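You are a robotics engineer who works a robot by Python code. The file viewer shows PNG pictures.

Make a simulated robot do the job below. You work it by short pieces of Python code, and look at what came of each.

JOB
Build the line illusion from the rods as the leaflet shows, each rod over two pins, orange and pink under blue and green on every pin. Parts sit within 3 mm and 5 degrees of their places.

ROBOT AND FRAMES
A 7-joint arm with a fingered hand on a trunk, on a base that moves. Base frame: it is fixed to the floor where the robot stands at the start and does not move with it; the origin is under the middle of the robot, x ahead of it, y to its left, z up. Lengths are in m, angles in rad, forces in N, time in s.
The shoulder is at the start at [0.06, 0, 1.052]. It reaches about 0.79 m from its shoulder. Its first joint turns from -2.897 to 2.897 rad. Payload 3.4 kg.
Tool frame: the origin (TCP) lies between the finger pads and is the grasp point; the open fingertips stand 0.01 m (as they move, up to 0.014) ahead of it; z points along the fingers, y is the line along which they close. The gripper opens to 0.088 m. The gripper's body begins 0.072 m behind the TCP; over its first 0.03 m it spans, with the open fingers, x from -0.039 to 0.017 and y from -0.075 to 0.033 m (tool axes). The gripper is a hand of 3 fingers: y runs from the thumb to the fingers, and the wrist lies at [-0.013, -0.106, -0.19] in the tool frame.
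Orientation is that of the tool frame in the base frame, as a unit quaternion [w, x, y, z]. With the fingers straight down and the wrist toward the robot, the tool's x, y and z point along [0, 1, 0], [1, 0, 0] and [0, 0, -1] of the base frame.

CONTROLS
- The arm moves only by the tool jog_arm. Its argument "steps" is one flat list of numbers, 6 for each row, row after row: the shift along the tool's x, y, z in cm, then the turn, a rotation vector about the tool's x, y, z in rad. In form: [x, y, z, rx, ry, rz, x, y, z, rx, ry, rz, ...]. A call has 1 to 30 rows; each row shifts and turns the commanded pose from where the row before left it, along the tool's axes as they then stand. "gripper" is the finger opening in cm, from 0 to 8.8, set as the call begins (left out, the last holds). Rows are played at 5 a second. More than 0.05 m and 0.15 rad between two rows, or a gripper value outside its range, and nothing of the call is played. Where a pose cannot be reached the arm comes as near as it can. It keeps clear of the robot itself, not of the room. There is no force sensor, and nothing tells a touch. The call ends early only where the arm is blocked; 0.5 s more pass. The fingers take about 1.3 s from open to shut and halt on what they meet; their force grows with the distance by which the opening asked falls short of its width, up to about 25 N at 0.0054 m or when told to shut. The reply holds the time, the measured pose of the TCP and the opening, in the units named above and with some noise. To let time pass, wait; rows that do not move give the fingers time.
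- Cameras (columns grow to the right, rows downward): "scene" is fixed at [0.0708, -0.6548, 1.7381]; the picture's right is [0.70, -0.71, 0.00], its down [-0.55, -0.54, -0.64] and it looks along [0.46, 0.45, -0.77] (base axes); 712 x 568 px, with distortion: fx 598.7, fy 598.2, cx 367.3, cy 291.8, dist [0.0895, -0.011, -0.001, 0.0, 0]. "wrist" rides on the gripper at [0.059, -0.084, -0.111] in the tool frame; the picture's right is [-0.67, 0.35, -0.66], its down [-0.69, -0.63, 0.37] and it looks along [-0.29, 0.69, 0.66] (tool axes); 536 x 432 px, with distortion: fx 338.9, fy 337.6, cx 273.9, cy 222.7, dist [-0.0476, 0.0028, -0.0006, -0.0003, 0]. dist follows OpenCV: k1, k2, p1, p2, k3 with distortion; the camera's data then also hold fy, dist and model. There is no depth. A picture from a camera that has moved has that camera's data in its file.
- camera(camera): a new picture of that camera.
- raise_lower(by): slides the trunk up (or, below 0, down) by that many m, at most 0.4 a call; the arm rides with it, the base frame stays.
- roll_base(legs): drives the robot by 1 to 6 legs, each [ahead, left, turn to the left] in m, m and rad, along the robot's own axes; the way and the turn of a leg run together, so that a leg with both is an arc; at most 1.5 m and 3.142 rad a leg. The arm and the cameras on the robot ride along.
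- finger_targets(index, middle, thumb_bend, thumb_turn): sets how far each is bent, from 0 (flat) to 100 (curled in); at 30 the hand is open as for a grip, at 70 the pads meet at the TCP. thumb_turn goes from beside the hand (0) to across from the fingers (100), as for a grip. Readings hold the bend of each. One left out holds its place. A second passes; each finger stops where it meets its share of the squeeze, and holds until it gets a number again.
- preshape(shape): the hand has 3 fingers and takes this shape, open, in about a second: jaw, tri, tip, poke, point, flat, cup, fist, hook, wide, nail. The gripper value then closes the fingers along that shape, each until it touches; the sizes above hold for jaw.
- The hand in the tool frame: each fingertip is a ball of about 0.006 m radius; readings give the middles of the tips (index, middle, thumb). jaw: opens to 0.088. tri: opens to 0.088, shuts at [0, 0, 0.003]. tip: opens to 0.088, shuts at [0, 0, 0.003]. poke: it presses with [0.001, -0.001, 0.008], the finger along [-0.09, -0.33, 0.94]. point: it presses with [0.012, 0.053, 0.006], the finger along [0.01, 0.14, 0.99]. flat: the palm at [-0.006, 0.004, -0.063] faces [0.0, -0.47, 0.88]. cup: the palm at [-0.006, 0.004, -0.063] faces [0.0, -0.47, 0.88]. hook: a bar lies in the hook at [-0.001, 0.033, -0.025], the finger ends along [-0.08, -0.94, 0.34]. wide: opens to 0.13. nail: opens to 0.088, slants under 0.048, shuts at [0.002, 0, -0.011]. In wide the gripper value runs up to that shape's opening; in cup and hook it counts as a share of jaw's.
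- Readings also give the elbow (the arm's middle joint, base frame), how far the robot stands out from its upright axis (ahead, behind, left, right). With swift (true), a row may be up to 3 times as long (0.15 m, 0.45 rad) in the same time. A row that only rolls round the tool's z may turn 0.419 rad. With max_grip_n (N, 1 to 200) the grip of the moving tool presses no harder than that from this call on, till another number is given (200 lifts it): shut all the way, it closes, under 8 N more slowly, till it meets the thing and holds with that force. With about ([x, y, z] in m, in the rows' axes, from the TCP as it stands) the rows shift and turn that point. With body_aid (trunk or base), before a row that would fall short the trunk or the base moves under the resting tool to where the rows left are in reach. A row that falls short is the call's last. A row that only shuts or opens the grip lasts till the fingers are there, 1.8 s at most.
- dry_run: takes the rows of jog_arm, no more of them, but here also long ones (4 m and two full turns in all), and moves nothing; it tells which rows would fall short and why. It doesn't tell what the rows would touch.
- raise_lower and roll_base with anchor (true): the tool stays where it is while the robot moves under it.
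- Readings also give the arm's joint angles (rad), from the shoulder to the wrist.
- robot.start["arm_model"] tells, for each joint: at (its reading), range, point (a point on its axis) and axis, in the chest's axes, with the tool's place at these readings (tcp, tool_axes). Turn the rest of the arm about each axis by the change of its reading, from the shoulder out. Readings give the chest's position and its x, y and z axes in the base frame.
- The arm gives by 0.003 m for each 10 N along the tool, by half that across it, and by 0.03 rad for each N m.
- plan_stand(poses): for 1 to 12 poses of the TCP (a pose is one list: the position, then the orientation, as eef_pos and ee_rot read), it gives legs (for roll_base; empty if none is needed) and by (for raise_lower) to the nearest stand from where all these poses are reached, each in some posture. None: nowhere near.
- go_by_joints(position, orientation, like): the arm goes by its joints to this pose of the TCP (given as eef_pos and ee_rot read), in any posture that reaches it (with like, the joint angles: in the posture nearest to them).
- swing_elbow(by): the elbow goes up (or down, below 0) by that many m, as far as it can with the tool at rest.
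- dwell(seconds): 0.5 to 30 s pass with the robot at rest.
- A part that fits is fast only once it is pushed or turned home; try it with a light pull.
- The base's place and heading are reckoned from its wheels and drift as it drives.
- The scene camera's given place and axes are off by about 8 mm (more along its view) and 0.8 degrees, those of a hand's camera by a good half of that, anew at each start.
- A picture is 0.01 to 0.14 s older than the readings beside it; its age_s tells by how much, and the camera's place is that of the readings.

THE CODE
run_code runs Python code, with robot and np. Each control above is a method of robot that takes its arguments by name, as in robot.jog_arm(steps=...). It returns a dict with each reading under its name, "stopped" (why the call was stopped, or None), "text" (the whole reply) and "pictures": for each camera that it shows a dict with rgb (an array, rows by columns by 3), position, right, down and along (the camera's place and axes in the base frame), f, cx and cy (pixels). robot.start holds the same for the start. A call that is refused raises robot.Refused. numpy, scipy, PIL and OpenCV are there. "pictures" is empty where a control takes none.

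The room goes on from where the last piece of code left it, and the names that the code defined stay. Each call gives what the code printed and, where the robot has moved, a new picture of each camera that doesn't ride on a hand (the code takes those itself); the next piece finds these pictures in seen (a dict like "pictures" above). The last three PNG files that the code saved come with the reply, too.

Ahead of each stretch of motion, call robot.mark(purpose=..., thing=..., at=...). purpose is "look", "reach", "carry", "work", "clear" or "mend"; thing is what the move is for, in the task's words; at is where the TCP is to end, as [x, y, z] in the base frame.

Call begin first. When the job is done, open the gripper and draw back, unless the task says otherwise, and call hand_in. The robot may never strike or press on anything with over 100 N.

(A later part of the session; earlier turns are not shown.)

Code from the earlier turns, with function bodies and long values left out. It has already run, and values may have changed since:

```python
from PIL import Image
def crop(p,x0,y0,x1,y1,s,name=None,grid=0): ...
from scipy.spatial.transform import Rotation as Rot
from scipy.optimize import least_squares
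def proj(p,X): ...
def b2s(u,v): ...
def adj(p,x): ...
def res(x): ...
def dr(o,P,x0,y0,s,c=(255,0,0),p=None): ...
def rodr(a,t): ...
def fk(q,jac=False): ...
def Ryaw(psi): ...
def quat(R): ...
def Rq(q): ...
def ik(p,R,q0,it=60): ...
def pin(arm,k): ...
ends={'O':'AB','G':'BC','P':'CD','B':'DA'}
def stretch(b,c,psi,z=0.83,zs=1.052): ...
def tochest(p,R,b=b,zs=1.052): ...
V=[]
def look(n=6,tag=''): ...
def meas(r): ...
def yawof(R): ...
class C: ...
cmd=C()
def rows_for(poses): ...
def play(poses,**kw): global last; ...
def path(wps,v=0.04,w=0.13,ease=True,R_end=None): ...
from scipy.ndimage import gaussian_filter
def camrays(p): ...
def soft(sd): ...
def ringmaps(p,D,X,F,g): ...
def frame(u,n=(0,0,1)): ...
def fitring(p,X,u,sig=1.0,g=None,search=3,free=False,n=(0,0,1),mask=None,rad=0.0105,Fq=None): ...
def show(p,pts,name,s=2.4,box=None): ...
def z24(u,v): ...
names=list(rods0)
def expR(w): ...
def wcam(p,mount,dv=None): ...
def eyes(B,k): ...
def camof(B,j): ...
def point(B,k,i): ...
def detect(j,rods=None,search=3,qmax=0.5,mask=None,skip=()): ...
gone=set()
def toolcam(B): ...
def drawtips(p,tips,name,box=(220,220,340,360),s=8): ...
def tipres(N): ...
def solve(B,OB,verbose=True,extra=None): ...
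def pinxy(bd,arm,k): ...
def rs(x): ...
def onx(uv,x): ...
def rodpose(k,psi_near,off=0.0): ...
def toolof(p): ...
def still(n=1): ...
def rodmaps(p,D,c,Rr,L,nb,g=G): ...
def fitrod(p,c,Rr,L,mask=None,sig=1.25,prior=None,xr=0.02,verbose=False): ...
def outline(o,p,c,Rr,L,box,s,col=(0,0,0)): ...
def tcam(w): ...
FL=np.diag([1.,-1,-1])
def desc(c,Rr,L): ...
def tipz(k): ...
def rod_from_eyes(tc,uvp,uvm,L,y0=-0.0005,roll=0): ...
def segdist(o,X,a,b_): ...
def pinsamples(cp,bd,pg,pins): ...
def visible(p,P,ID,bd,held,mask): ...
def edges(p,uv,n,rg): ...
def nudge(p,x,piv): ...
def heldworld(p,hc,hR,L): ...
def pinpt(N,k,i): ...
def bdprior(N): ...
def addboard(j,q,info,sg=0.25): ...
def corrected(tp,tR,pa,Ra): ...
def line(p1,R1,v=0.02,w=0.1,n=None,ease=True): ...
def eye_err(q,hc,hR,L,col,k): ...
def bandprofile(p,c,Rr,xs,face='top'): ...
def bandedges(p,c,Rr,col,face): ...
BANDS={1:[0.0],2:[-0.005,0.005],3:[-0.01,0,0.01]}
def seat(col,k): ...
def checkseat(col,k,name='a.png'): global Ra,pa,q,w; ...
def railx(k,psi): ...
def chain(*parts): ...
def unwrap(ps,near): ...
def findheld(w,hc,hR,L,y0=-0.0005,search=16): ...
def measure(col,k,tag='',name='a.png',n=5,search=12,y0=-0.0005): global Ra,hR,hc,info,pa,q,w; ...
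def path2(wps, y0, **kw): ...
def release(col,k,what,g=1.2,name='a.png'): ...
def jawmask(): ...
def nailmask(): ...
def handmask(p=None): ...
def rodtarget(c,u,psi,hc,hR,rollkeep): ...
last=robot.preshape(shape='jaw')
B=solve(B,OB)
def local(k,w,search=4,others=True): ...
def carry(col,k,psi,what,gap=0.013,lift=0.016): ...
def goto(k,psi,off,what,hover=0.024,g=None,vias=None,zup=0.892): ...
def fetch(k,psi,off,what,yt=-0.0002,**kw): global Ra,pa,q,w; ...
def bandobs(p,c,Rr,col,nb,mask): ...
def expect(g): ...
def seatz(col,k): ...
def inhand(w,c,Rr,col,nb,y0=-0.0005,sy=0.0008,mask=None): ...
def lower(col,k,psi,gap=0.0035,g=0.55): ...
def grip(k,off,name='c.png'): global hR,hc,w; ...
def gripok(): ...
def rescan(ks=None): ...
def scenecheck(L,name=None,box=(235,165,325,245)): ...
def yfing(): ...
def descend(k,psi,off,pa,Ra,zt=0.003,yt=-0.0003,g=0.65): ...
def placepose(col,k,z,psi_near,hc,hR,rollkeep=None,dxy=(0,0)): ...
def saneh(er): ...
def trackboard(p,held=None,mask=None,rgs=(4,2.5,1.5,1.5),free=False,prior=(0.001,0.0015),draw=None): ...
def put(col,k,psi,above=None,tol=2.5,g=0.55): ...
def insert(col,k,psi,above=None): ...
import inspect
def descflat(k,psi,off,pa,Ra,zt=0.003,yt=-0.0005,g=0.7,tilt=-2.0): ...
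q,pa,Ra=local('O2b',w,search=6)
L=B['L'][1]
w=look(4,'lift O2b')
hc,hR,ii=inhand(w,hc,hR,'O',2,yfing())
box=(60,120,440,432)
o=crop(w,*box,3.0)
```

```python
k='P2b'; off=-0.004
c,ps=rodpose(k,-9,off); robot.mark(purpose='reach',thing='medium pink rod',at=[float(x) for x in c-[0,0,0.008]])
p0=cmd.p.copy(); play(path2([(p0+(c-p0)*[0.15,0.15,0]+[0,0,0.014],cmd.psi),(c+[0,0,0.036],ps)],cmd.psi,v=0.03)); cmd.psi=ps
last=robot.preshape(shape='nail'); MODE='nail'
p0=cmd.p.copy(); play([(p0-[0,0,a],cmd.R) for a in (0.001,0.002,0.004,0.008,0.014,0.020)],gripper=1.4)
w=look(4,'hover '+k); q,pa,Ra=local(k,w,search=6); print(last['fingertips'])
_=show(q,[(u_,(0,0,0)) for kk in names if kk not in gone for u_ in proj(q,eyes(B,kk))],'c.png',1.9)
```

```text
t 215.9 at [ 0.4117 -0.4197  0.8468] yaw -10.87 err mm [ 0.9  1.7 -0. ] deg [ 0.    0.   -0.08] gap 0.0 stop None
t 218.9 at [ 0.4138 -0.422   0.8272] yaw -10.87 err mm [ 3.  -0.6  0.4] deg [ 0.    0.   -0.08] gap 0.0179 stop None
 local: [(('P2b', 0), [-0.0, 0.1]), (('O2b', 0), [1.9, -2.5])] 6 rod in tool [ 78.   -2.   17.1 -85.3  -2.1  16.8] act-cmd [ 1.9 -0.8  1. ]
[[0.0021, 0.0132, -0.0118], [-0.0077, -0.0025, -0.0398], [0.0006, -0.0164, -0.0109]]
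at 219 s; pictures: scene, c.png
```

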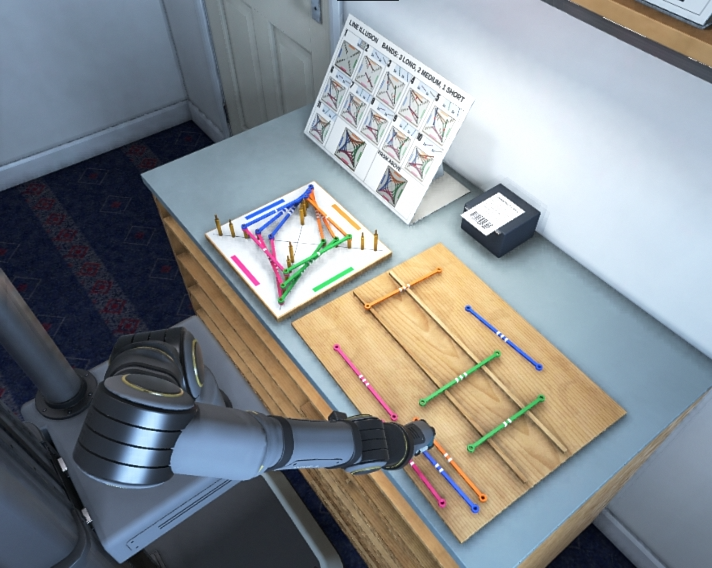

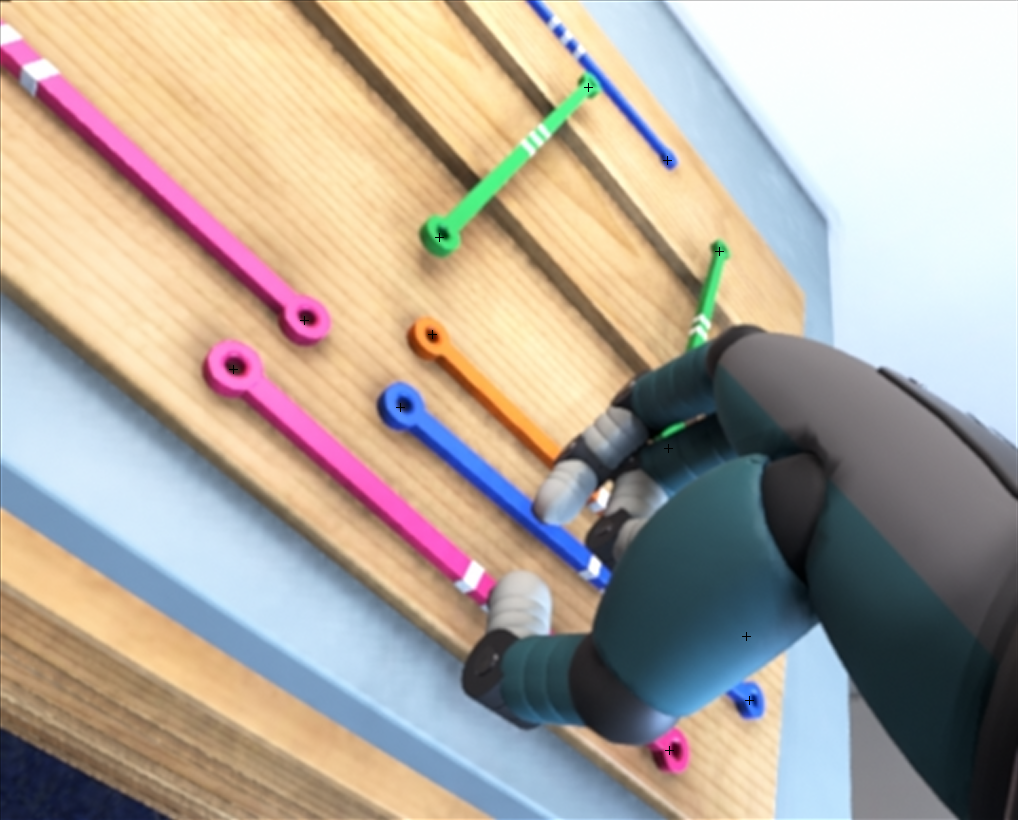

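```python
def descnail(k,psi,off,pa,Ra,zt=-0.0085,yt=-0.0012,g=0.7,tilt=0.0):
    c,ps=rodpose(k,psi,off); e=eyes(B,k); u=e[1]-e[0]; u*=np.sign(u@Ryaw(ps)[:,0]); R=frame(u,(0,0,-1))@expR([np.radians(tilt),0,0])
    dp,dr_=expect(g); tp=c-R@[0,yt,zt]
    cp_=tp-dp; cR_=expR([0,0,-dr_[2]])@R; d=cp_-cmd.p; p0=cmd.p.copy()
    play([(p0+d*[0.8,0.8,0.4],cR_),(p0+d*[1,1,0.75],cR_),(p0+d*[1,1,0.92],cR_),(cp_,cR_)])
def heldn(k,tag,search=12,name='c.png'):
    global hc,hR,w
    nb=int(k[1]); L=B['L'][nb-1]
    w=look(4,tag); hc,hR=findheld(w,hc,hR,L,yfing(),search=search); hc,hR,ii=inhand(w,hc,hR,k[0],nb,yfing()); print(' '+tag+':',desc(hc,hR,L),ii,last['fingertips'])
    box=(60,110,460,432); o=crop(w,*box,2.6); outline(o,tcam(w),hc,hR,L,box,2.6); Image.fromarray(o).save(name)
descnail(k,-9,off,pa,Ra)
play(still(1),gripper=0,max_grip_n=5)
hc,hR=np.array([off,-0.0015,-0.0074]),FL; heldn(k,'grip')
```

```text
t 220.2 at [ 0.4131 -0.4216  0.8042] yaw -10.87 err mm [ 2.9 -0.6  2.7] deg [-0.02 -0.16 -0.1 ] gap 0.0158 stop None
t 221.6 at [ 0.413  -0.4214  0.8037] yaw -10.87 err mm [ 2.8 -0.4  2.2] deg [ 0.06 -0.09 -0.1 ] gap 0.0047 stop None
 grip: c [-3.4 -2.5 -7.7] roll/pitch/yaw [-0.11  0.6  -0.53] ends [-85.1  -1.8  -6.9  78.2  -3.3  -8.6] {'q': [0.27, 0.23], 'bands': 0, 'res': [0.5, -1.3], 'uv': [387.9, 391.8, 143.5, 166.6]} [[0.0039, 0.0055, -0.0109], [-0.0078, -0.0037, -0.0429], [0.0018, -0.0093, -0.0118]]
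at 222 s; pictures: scene, c.png
```

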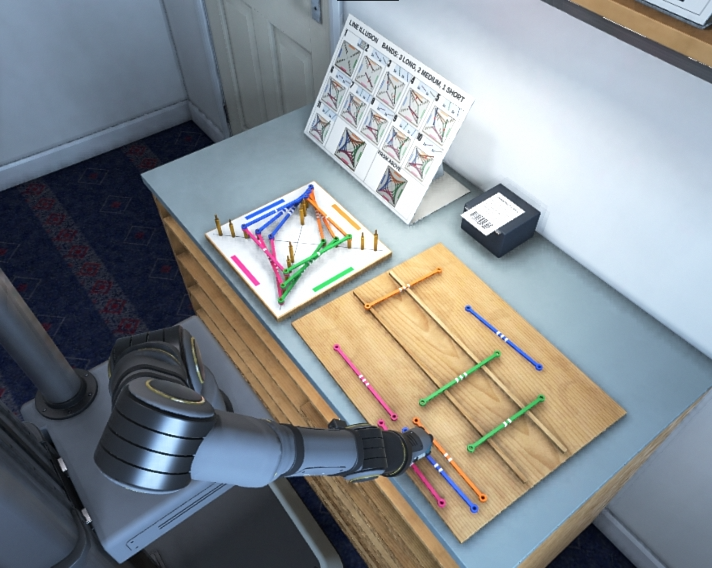

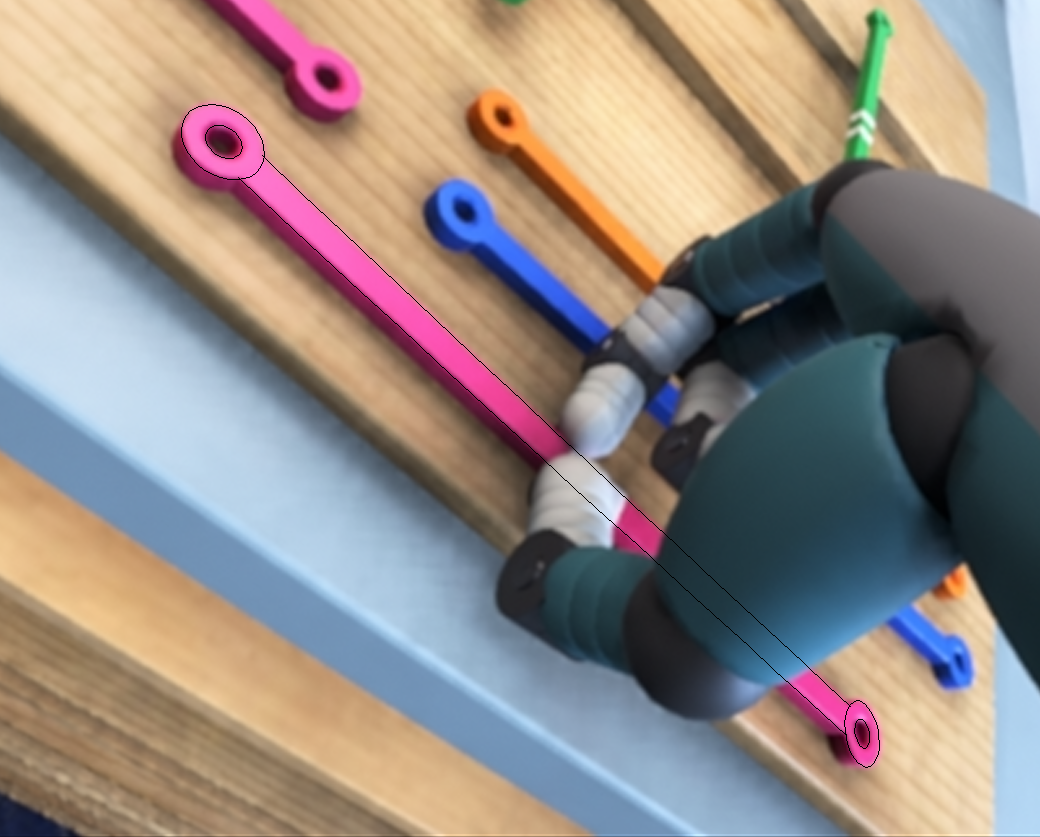

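```python
tp,_=placepose('P',3,seatz('P',3)+0.004,7,hc,hR); robot.mark(purpose='carry',thing='medium pink rod',at=[float(x) for x in tp])
p0=cmd.p.copy(); play([(p0+[0,0,0.008*i],cmd.R) for i in (1,2,3)],max_grip_n=2.5); gone.add(k)
heldn(k,'lift',search=16)
```

```text
t 222.8 at [ 0.4106 -0.4213  0.8255] yaw -10.87 err mm [ 0.4 -0.3 -0. ] deg [-0.01  0.   -0.1 ] gap 0.0021 stop None
 lift: c [13.7 -4.6 -7.7] roll/pitch/yaw [ 13.93 -10.66   7.08] ends [-65.9 -12.7 -23.8  93.4   3.5   8.5] {'q': [0.63, 0.51], 'bands': 0, 'res': [3.2, -6.1], 'uv': [393.4, 391.3, 109.4, 151.9]} [[0.0029, 0.0066, -0.0099], [-0.0086, -0.0021, -0.0453], [0.0018, -0.0093, -0.0118]]
at 223 s; pictures: scene, c.png
```

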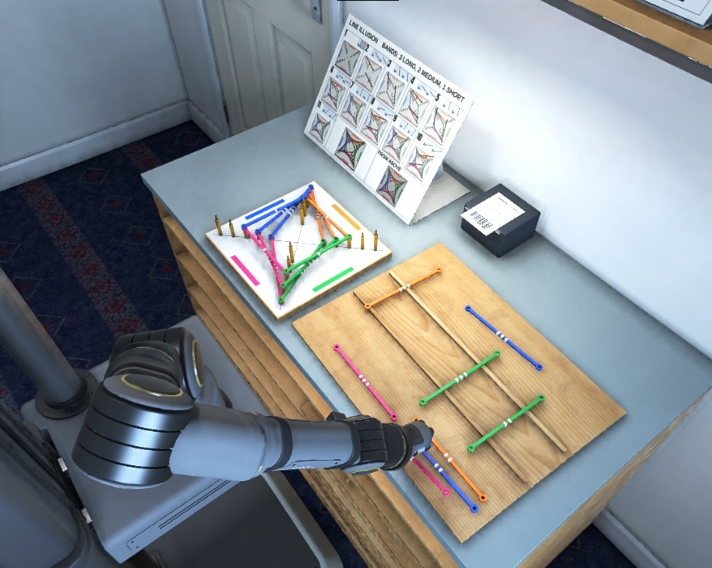

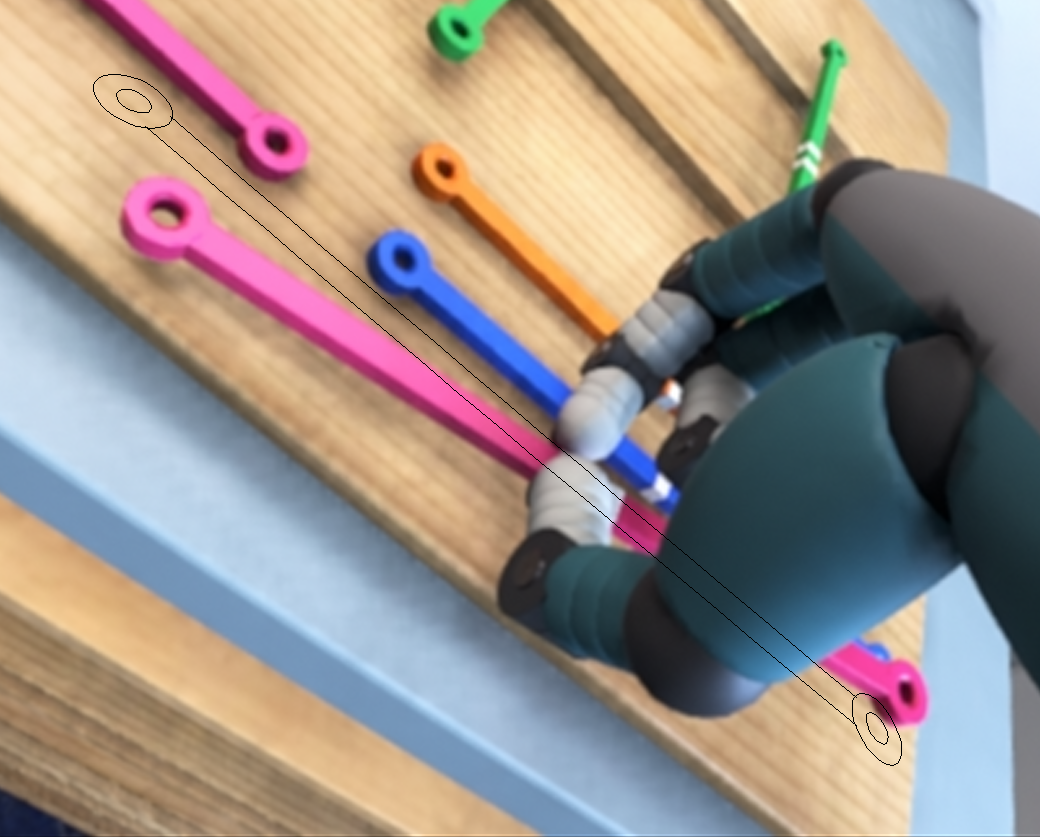

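```python
L=B['L'][1]; tc=tcam(w)
hc,hR=rod_from_eyes(tc,np.array([408,376.]),np.array([123.5,191.5]),L,-0.0015,0.0); print(desc(hc,hR,L))
hc,hR=rod_from_eyes(tc,np.array([123.5,191.5]),np.array([408,376.]),L,-0.0015,0.0); print(desc(hc,hR,L))
```

```text
c [15.1  2.4  4.2] roll/pitch/yaw [  46.84    6.01 -159.11] ends [ 81.5  19.8  48.4 -51.3 -14.9 -40.1]
c [-2.8 -1.3 -6.3] roll/pitch/yaw [-0.36 -9.01 -4.52] ends [-83.2   5.1 -19.1  77.5  -7.6   6.5]
at 223 s; pictures: none, as the robot has not moved
```

```python
def fitheld(wv,uvp,uvm,L,y0,rolls=(0,-0.2,-0.4)):
    tc=tcam(wv); best=None
    for r0 in rolls:
        c_,R_=rod_from_eyes(tc,np.array(uvp,float),np.array(uvm,float),L,y0,r0)
        c_,R_,qs=fitrod(tc,c_,R_,L,handmask()); sc=np.mean([a[1] for a in qs[:2]])
        if best is None or sc<best[0]: best=(sc,c_,R_,qs)
    return best[1:]
def rpy(R_):
    # yaw, pitch of the rod's axis in the tool, then roll about it
    u=R_[:,0]; F0=frame(u,(0,0,-1)); roll=Rot.from_matrix(F0.T@R_).as_rotvec()[0]
    return np.degrees([roll,-np.arcsin(u[2]),np.arctan2(u[1],u[0])]).round(1)
ims=[]
for wv,up,um,nb,col in((V[21],(127,181),(434,410),3,'B'),(V[23],(123,185),(434,402),3,'B'),(w,(123.5,191.5),(408,376),2,'P')):
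    L=B['L'][nb-1]; c_,R_,qs=fitheld(wv,up,um,L,-0.0015); print(desc(c_,R_,L),rpy(R_),qs)
    box=(60,110,480,432); o=crop(wv,*box,1.6); outline(o,tcam(wv),c_,R_,L,box,1.6); ims.append(o)
hc,hR=c_,R_
ims.append(np.zeros_like(ims[0]))
Image.fromarray(np.vstack([np.hstack(ims[:2]),np.hstack(ims[2:])])).save('a.png'); print(FL)
```

```text
c [-4.7 -2.6 -6.5] roll/pitch/yaw [-19.81 -15.07   1.7 ] ends [-90.2  -9.1 -28.6  80.8   3.9  15.7] [-20.5 -14.5   4.4] [(0, 0.18), (1, 0.41), (2, 0.08), (3, 0.23), (4, 0.21), (6, 0.09), (7, 0.1), (8, 0.1), (9, 0.09)]
c [-5.1 -2.6 -7.5] roll/pitch/yaw [-12.96 -14.4   -0.06] ends [-90.9  -5.  -29.3  80.7  -0.1  14.4] [-13.2 -14.3   1.6] [(0, 0.18), (1, 0.14), (2, 0.14), (3, 0.14), (6, 0.08), (7, 0.08), (8, 0.18), (9, 0.14)]
c [-4.1 -2.7 -7.4] roll/pitch/yaw [-1.5  -6.31 -6.3 ] ends [-84.8   6.1 -16.5  76.5 -11.5   1.7] [-1.2 -6.4 -6.2] [(0, 0.5), (1, 0.29), (2, 0.22), (6, 0.14), (7, 0.14), (8, 0.13), (9, 0.17)]
[[ 1.  0.  0.]
 [ 0. -1.  0.]
 [ 0.  0. -1.]]
at 223 s; pictures: a.png
```

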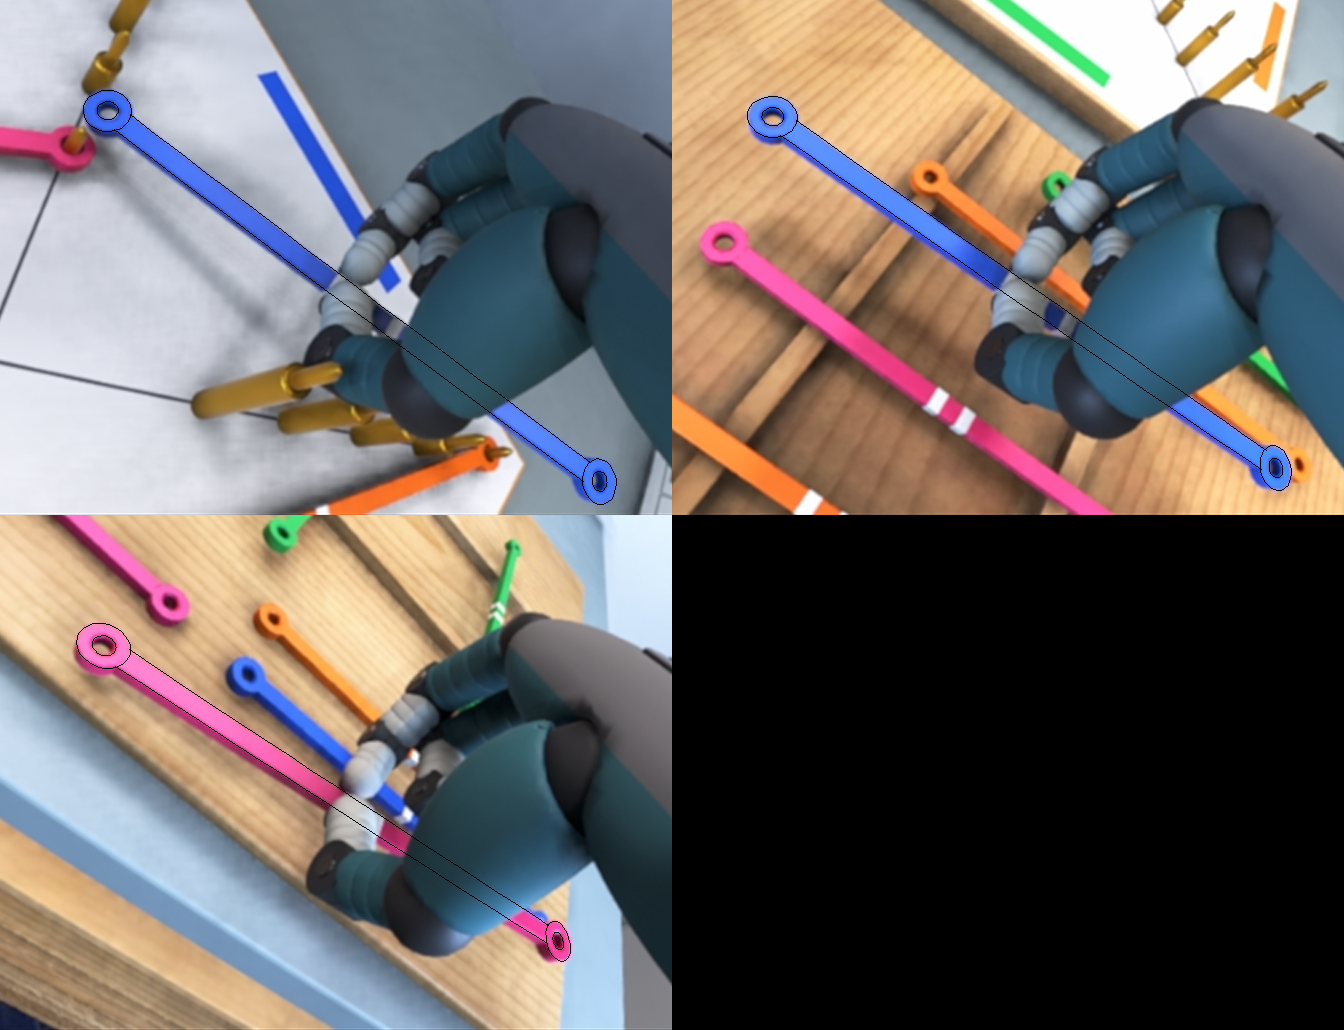

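```python
print(BANDS); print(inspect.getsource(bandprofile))
def setR(roll,pitch,yaw):
    p_,y_=np.radians([pitch,yaw]); u=np.array([np.cos(p_)*np.cos(y_),np.cos(p_)*np.sin(y_),-np.sin(p_)]); return frame(u,(0,0,-1))@expR([np.radians(roll),0,0])
cx0=-0.0028
hc,hR=np.array([cx0,-0.0022,-0.007]),setR(-13,-13,0); print(desc(hc,hR,B['L'][1]))
def carryn(col,k,psi,what,gap=0.02,lift=0.0,**kw):
    tp,tR=placepose(col,k,tipz(k)+0.002+gap,psi,hc,hR); p0=cmd.p.copy(); y1=unwrap(yawof(tR),psi); y0=unwrap(yawof(cmd.R),cmd.psi)
    robot.mark(purpose='carry',thing=what,at=[float(x) for x in tp-[0,0,gap+0.008]])
    zc=max(0.898,tp[2]+0.012); d=tp-p0; d[2]=0; D=np.linalg.norm(d); top=np.r_[tp[:2],max(zc-0.008,tp[2])]
    wp=[(np.r_[(p0+d*min(0.2,0.05/D))[:2],zc-0.024],y0+(y1-y0)*0.1),(np.r_[(p0+d*0.5)[:2],zc+0.006],y0+(y1-y0)*0.53),(top,y1)]
    parts=([lambda:[(p0+[0,0,lift*a],cmd.R) for a in (1/3,2/3,1)]] if lift else [])+[lambda:path2(wp,y0,R_end=tR,w=0.13)]
    if top[2]-tp[2]>0.002: parts.append(lambda:[(tp,tR)])
    ps_=chain(*parts); t=robot.dry_run(steps=rows_for(ps_[:30]))['text']
    if 'every row is in reach' not in t: print(t); raise RuntimeError('reach')
    play(ps_,**kw); cmd.psi=y1
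carryn('P',3,7,'medium pink rod',gap=0.018,max_grip_n=5)
w=look(5,'P3 high'); print(last['fingertips'])
box=(0,0,536,432); o=crop(w,*box,2); outline(o,tcam(w),hc,hR,B['L'][1],box,2); Image.fromarray(o).save('a.png')
```

```text
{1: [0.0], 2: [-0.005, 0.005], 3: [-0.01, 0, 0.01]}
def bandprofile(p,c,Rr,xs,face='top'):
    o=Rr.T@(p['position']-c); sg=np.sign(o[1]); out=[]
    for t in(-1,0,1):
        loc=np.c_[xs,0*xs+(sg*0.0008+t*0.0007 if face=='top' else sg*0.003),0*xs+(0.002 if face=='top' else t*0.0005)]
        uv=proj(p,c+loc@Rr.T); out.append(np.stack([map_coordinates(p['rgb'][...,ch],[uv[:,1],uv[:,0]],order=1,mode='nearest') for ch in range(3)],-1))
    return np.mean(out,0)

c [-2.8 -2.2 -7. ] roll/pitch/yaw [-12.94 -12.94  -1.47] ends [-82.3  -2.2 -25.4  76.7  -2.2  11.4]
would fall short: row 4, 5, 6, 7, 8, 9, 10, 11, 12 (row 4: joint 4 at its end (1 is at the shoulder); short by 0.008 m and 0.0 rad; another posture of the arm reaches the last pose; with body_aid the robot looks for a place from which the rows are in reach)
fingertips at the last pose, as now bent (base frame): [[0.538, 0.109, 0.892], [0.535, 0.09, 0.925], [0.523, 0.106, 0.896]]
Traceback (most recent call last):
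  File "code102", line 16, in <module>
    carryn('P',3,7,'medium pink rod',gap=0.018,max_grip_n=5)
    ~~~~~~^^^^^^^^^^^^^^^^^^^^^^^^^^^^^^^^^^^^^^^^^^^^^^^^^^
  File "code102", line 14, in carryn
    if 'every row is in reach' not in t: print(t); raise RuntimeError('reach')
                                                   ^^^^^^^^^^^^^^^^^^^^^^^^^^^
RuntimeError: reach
at 223 s; pictures: scene
```

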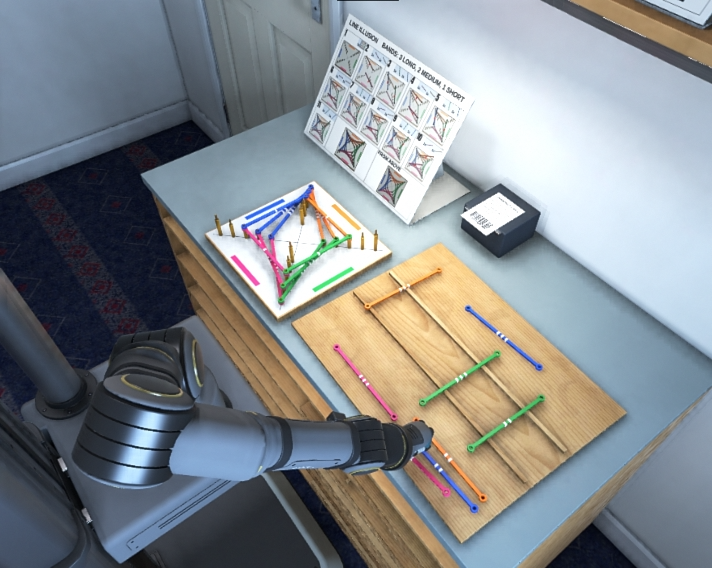

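```python
SH=np.array([0.181,-0.155])
def bow(P,psi,rmin=0.30):
    P=np.array(P,float); wr=(P+Ryaw(psi)@[-0.013,-0.106,-0.19])[:2]; d=wr-SH; r=np.linalg.norm(d)
    if r<rmin: P[:2]+=d/r*(rmin-r)
    return P
def carryn(col,k,psi,what,gap=0.02,lift=0.0,**kw):
    tp,tR=placepose(col,k,tipz(k)+0.002+gap,psi,hc,hR); p0=cmd.p.copy(); y1=unwrap(yawof(tR),psi); y0=unwrap(yawof(cmd.R),cmd.psi)
    robot.mark(purpose='carry',thing=what,at=[float(x) for x in tp-[0,0,gap+0.008]])
    zc=max(0.898,tp[2]+0.012); d=tp-p0; d[2]=0; D=np.linalg.norm(d); top=np.r_[tp[:2],max(zc-0.008,tp[2])]
    a0=min(0.2,0.05/D); wp=[(bow(np.r_[(p0+d*a)[:2],z],y0+(y1-y0)*f),y0+(y1-y0)*f) for a,z,f in((a0,zc-0.024,0.1),(0.3,zc,0.32),(0.5,zc+0.006,0.53),(0.72,zc+0.004,0.75))]+[(top,y1)]
    parts=([lambda:[(p0+[0,0,lift*a],cmd.R) for a in (1/3,2/3,1)]] if lift else [])+[lambda:path2(wp,y0,R_end=tR,w=0.13)]
    if top[2]-tp[2]>0.002: parts.append(lambda:[(tp,tR)])
    ps_=chain(*parts); t=robot.dry_run(steps=rows_for(ps_[:30]))['text']
    if 'every row is in reach' not in t: print(t); raise RuntimeError('reach')
    play(ps_,**kw); cmd.psi=y1
carryn('P',3,7,'medium pink rod',gap=0.018,max_grip_n=5)
w=look(5,'P3 high'); print(last['fingertips'])
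box=(0,0,536,432); o=crop(w,*box,2); outline(o,tcam(w),hc,hR,B['L'][1],box,2); Image.fromarray(o).save('a.png')
```

```text
t 228.0 at [0.5293 0.106  0.883 ] yaw 6.59 err mm [ 2.2 -1.9  0.9] deg [ 0.16  0.16 -0.29] gap 0.0008 stop None
[[0.0026, 0.0052, -0.0098], [-0.0079, -0.0033, -0.0485], [0.0022, -0.0092, -0.0109]]
at 228 s; pictures: scene, a.png
```

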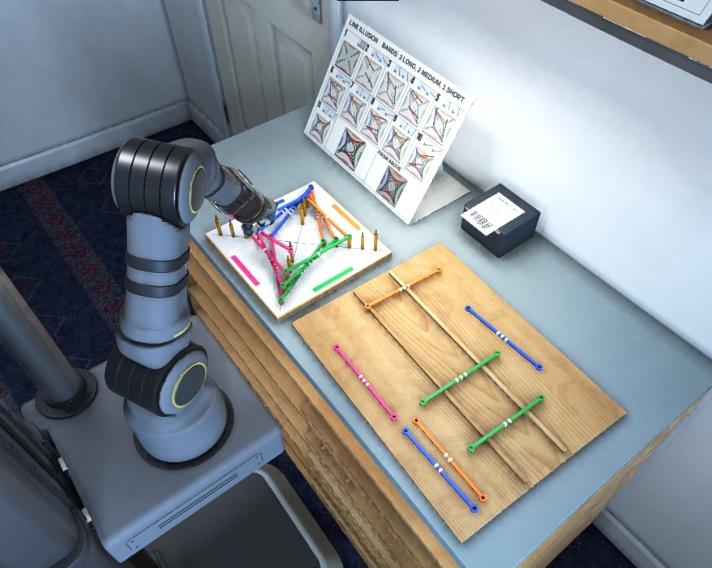

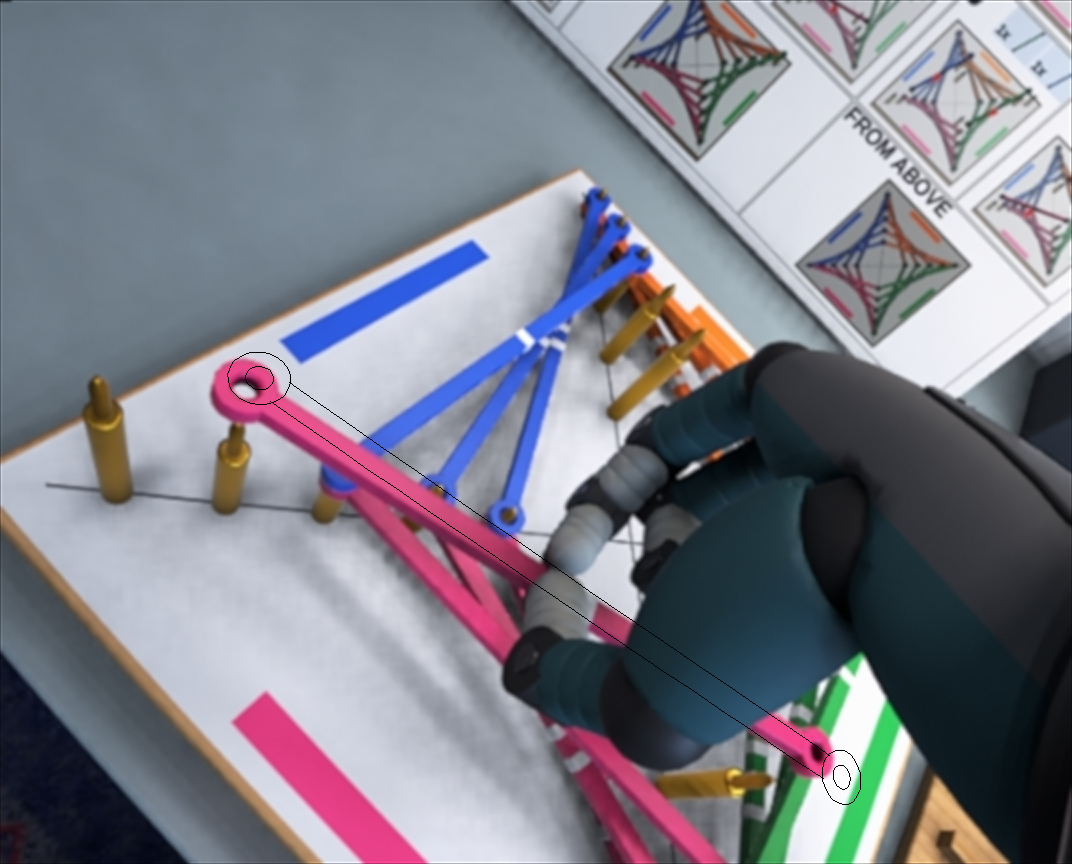

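```python
def bandn(p,c,Rr,col,nb):
    """edges of the bands where they show beside the nail tips"""
    out=[]; ch={'O':2,'P':1,'G':0,'B':0}[col]; o=Rr.T@(p['position']-c); sg=np.sign(o[1])
    for x0 in BANDS[nb]:
        for s in(-1,1):
            xe=x0+s*0.00215; xt=(c+Rr[:,0]*xe)[0]
            if not(xt>0.0062 or -0.0175<xt<-0.0085): continue
            xs=xe+np.arange(-0.0016,0.0016,0.0001); I=bandprofile(p,c,Rr,xs,'top'); g=-s*gaussian_filter(I[:,ch],3,order=1,mode='nearest'); j=g.argmax()
            if not 3<j<len(xs)-4 or g[j]<1.2: continue
            xf=xs[j]+0.00005*(g[j-1]-g[j+1])/(g[j-1]-2*g[j]+g[j+1]); loc=np.array([0,sg*0.0008,0.002])
            out.append((loc+[xe,0,0],proj(p,c+Rr@(loc+[xf,0,0]))[0],0.4))
    return out
def inhandn(w,c,Rr,col,nb,useb=True):
    L=B['L'][nb-1]; tc=tcam(w); c,Rr,qs=fitrod(tc,c,Rr,L,handmask())
    e0=np.array([c-Rr[:,0]*L/2,c+Rr[:,0]*L/2]); uv0=proj(tc,e0); t=(uv0[1]-uv0[0])/np.linalg.norm(uv0[1]-uv0[0]); bo=[]
    for it in range(3):
        def rs(x):
            cc=c+x[:3]; RR=Rr@expR([0,x[3],x[4]]); e=np.array([cc-RR[:,0]*L/2,cc+RR[:,0]*L/2]); P=cc+RR[:,0]*(0.0025-cc[0])
            return list((proj(tc,e)-uv0).ravel()/0.1)+[(cc[0]-cx0)/0.0005,(P[1]-yfing()+0.0005)/0.001,(P[2]+0.0068)/0.001]+[(proj(tc,cc+RR@l)[0]-m)@t/s for l,m,s in bo]
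        o=least_squares(rs,np.zeros(5),x_scale=1e-3); x=o.x; c,Rr=c+x[:3],Rr@expR([0,x[3],x[4]])
        if it<2 and useb: bo=bandn(tc,c,Rr,col,nb)
    return c,Rr,dict(q=[a[1] for a in qs][:2],bands=len(bo),res=o.fun[4:].round(1).tolist(),uv=uv0.round(1).ravel().tolist())
_inhand=inhand
def inhand(w,c,Rr,col,nb,y0=-0.0005,**kw): return inhandn(w,c,Rr,col,nb) if MODE=='nail' else _inhand(w,c,Rr,col,nb,y0,**kw)
L=B['L'][1]
hc,hR,qs=fitheld(w,(123.5,191),(409,375),L,-0.002,rolls=(0,-0.15)); print(desc(hc,hR,L),qs)
for ub in(False,True):
    c_,R_,ii=inhandn(w,hc,hR,'P',2,ub); print(desc(c_,R_,L),rpy(R_),ii)
hc,hR=c_,R_
er=measure('P',3,'high',search=0,y0=yfing())
scenecheck(L,'b.png',box=(205,195,305,275))
```

```text
c [-3.5 -1.6 -4.9] roll/pitch/yaw [-5.19 -8.24 -5.56] ends [-83.9   5.7 -16.9  76.9  -9.    7.1] [(0, 0.36), (1, 0.33), (2, 0.21), (6, 0.25), (7, 0.41), (8, 0.51), (9, 0.57)]
c [-3.8 -2.3 -6. ] roll/pitch/yaw [-5.1  -7.25 -6.15] ends [-84.3   6.  -16.7  76.7 -10.5   4.7] [-4.7 -7.5 -5.9] {'q': [0.36, 0.33], 'bands': 0, 'res': [-2.0, -0.9, 1.6], 'uv': [405.1, 375.9, 122.0, 195.2]}
c [-3.5 -1.7 -5.1] roll/pitch/yaw [-5.18 -8.09 -5.65] ends [-84.    5.8 -16.9  76.9  -9.2   6.7] [-4.8 -8.3 -5.3] {'q': [0.36, 0.33], 'bands': 1, 'res': [-1.5, -0.2, 2.6, -0.4], 'uv': [405.1, 375.9, 122.0, 195.2]}
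 hand: c [-3.5 -1.7 -5.1] roll/pitch/yaw [-5.26 -8.07 -5.67] ends [-84.    5.8 -16.9  76.9  -9.2   6.7] {'q': [0.36, 0.33], 'bands': 1, 'res': [-1.5, -0.2, 2.6, -0.4], 'uv': [405.0, 375.9, 122.0, 195.2]}
 board: n 197 mad 0.23 x [-0.39 -0.44 -0.48  0.04  0.01 -0.02] sd [0.05 0.08 0.11 0.06 0.05 0.03] A0A1A2A3A4C3D0D2D3D4
 eye - tip (mm; z = gap): [[7.66, -1.33, 8.29], [-4.54, -3.96, 23.35]]  act-cmd [ 1.3 -2.4 -0.1] [ 0.03  0.21 -0.31]
  scene eye 0 [-0.5  0. ] 0.59
  scene eye 1 [ 5.  -5.5] 0.55
at 228 s; pictures: a.png, b.png
```

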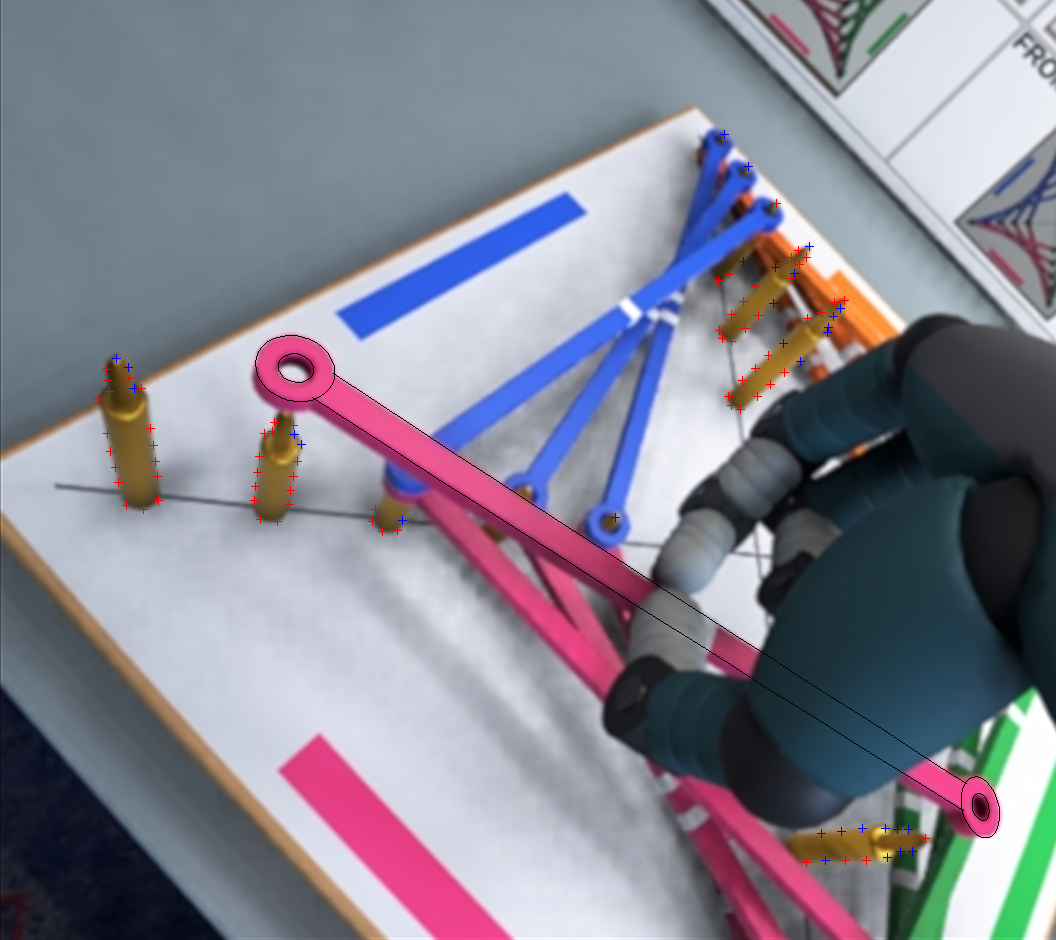

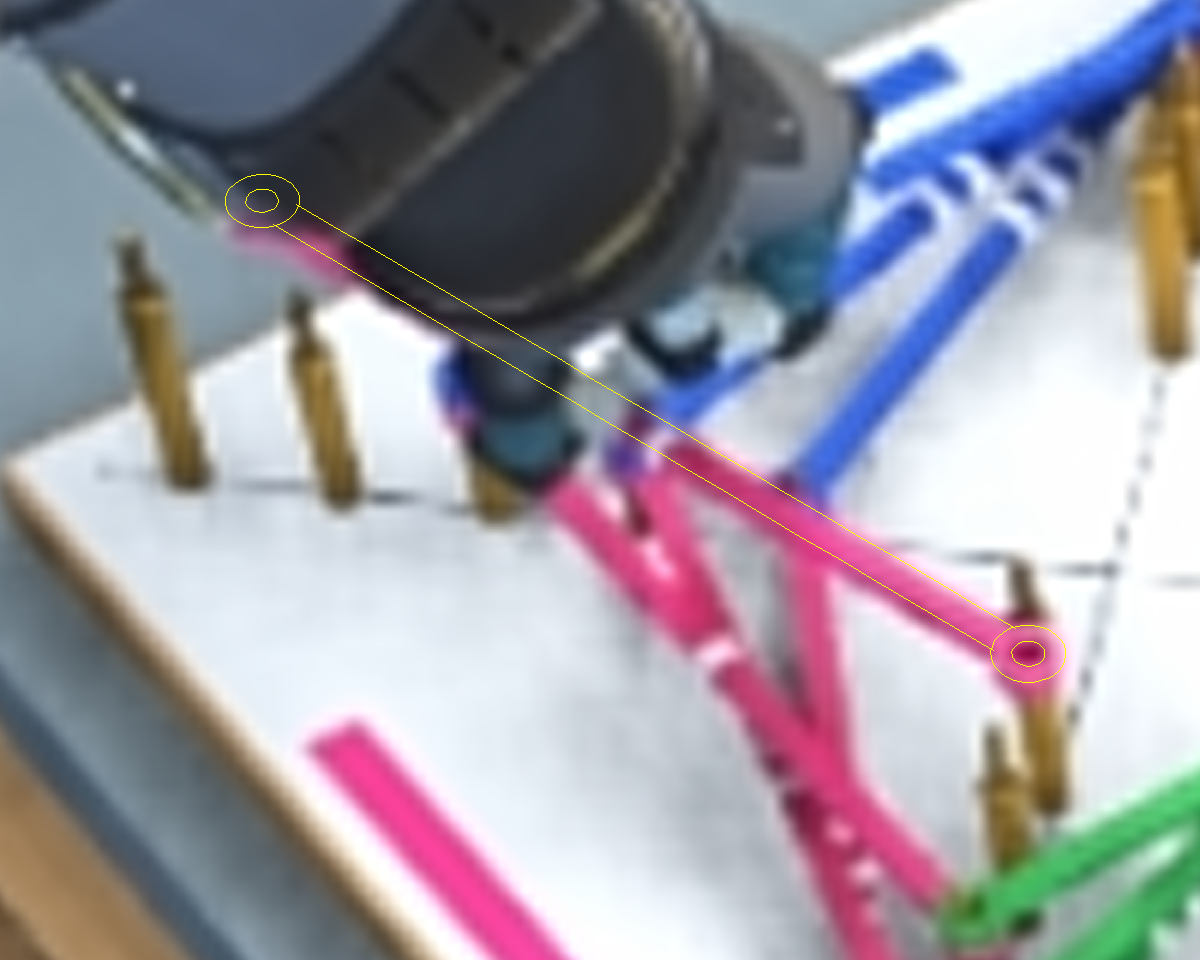

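```python
lower('P',3,7,gap=0.004,g=0.6)
er=measure('P',3,'low',search=10,y0=yfing()); print(last['fingertips'])
scenecheck(L,'b.png',box=(205,195,305,275))
```

```text
Traceback (most recent call last):
  File "code105", line 1, in <module>
    lower('P',3,7,gap=0.004,g=0.6)
    ~~~~~^^^^^^^^^^^^^^^^^^^^^^^^^
  File "code59", line 5, in lower
    play([(p0+d*[1,1,0.5],cR_),(cp_,cR_)] if abs(d[2])>0.004 else [(cp_,cR_)])
    ~~~~^^^^^^^^^^^^^^^^^^^^^^^^^^^^^^^^^^^^^^^^^^^^^^^^^^^^^^^^^^^^^^^^^^^^^^
  File "code9", line 17, in play
    r=robot.jog_arm(steps=rows_for(ch),**(kw if i==0 else {})); last=r
Refused: row 1 steps farther than a row can; nothing moved
at 228 s; pictures: scene
```

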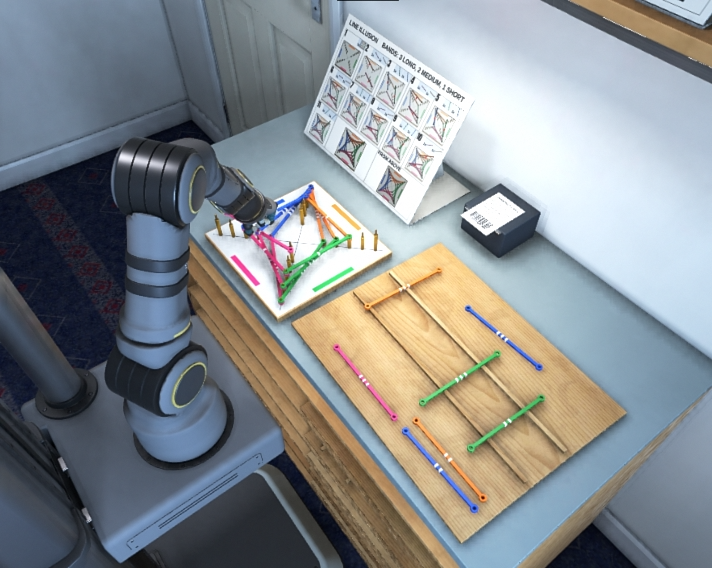

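```python
def placepose(col,k,z,psi_near,hc,hR,rollkeep=None,dxy=(0,0)):
    a,b_=[pinxy(B['bd'],arm,k) for arm in ends[col]]; u=np.r_[b_-a,0]; u/=np.linalg.norm(u); u*=np.sign(u@Ryaw(psi_near)[:,0])
    if MODE=='nail': keep=np.clip(np.radians(rpy(cmd.R.T@cmd.R@hR)[0])+handroll(),-0.07,0.07)
    else: keep=np.clip(Rot.from_matrix(hR@FL).as_rotvec()[0],-0.11,0.11)
    Rr=frame(u)@expR([keep,0,0]); R=Rr@hR.T
    return np.r_[(a+b_)/2+dxy,z]-R@hc,R
def handroll():
    return -np.arcsin(cmd.R[2,1])
def lower(col,k,psi,gap=0.0035,g=0.55):
    tp,tR=placepose(col,k,tipz(k)+0.002+gap,psi,hc,hR); dp,dr_=expect(g); cp_=tp-dp; cR_=expR(-dr_)@tR
    d=cp_-cmd.p; p0=cmd.p.copy(); R0=cmd.R.copy(); rv=Rot.from_matrix(R0.T@cR_).as_rotvec()
    if np.linalg.norm(rv)>0.09:
        n=int(np.ceil(np.linalg.norm(rv)/0.08)); ps_=[(p0+d*[i/n,i/n,0.55*i/n],R0@expR(rv*i/n)) for i in range(1,n+1)]+[(cp_,cR_)]
    else: ps_=[(p0+d*[1,1,0.5],cR_),(cp_,cR_)] if abs(d[2])>0.004 else [(cp_,cR_)]
    play(ps_)
tp,tR=placepose('P',3,tipz(3)+0.006,7,hc,hR); print(np.degrees(handroll()),np.degrees(Rot.from_matrix(cmd.R.T@tR).as_rotvec()).round(1),tp-cmd.p)
assert abs(Rot.from_matrix(cmd.R.T@tR).as_rotvec()[0])<0.04
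lower('P',3,7,gap=0.004,g=0.6)
er=measure('P',3,'low',search=10,y0=yfing()); print(last['fingertips'])
scenecheck(L,'b.png',box=(205,195,305,275))
```

```text
6.6974642535609465 [-0.2 -4.7  5.3] [ 0.0001 -0.0002 -0.0123]
t 229.2 at [0.5289 0.1078 0.8698] yaw 1.48 err mm [ 3.  -1.5  0.1] deg [-0.15  0.32 -0.28] gap 0.0008 stop None
 hand: c [-3.6 -1.7 -5. ] roll/pitch/yaw [-4.32 -7.86 -6.04] ends [-84.    6.4 -16.5  76.8  -9.9   6.4] {'q': [0.36, 0.37], 'bands': 1, 'res': [-1.5, -0.3, 2.6, -0.4], 'uv': [404.5, 374.8, 121.4, 195.8]}
 board: n 177 mad 0.19 x [ 0.01 -0.21 -0.13  0.02  0.04  0.04] sd [0.04 0.06 0.15 0.06 0.05 0.03] A0A1A2A3A4C2C3D0D1D2D3D4
 eye - tip (mm; z = gap): [[1.89, 0.06, 2.97], [0.75, -0.07, 3.45]]  act-cmd [ 2.6 -1.6 -0.7] [-0.12  0.17 -0.24]
[[0.0026, 0.0052, -0.0098], [-0.0079, -0.0033, -0.0485], [0.0022, -0.0092, -0.0109]]
  scene eye 0 [0.2 0.6] 0.5
  scene eye 1 [-2.2 -8.9] 0.56
at 229 s; pictures: scene, a.png, b.png
```

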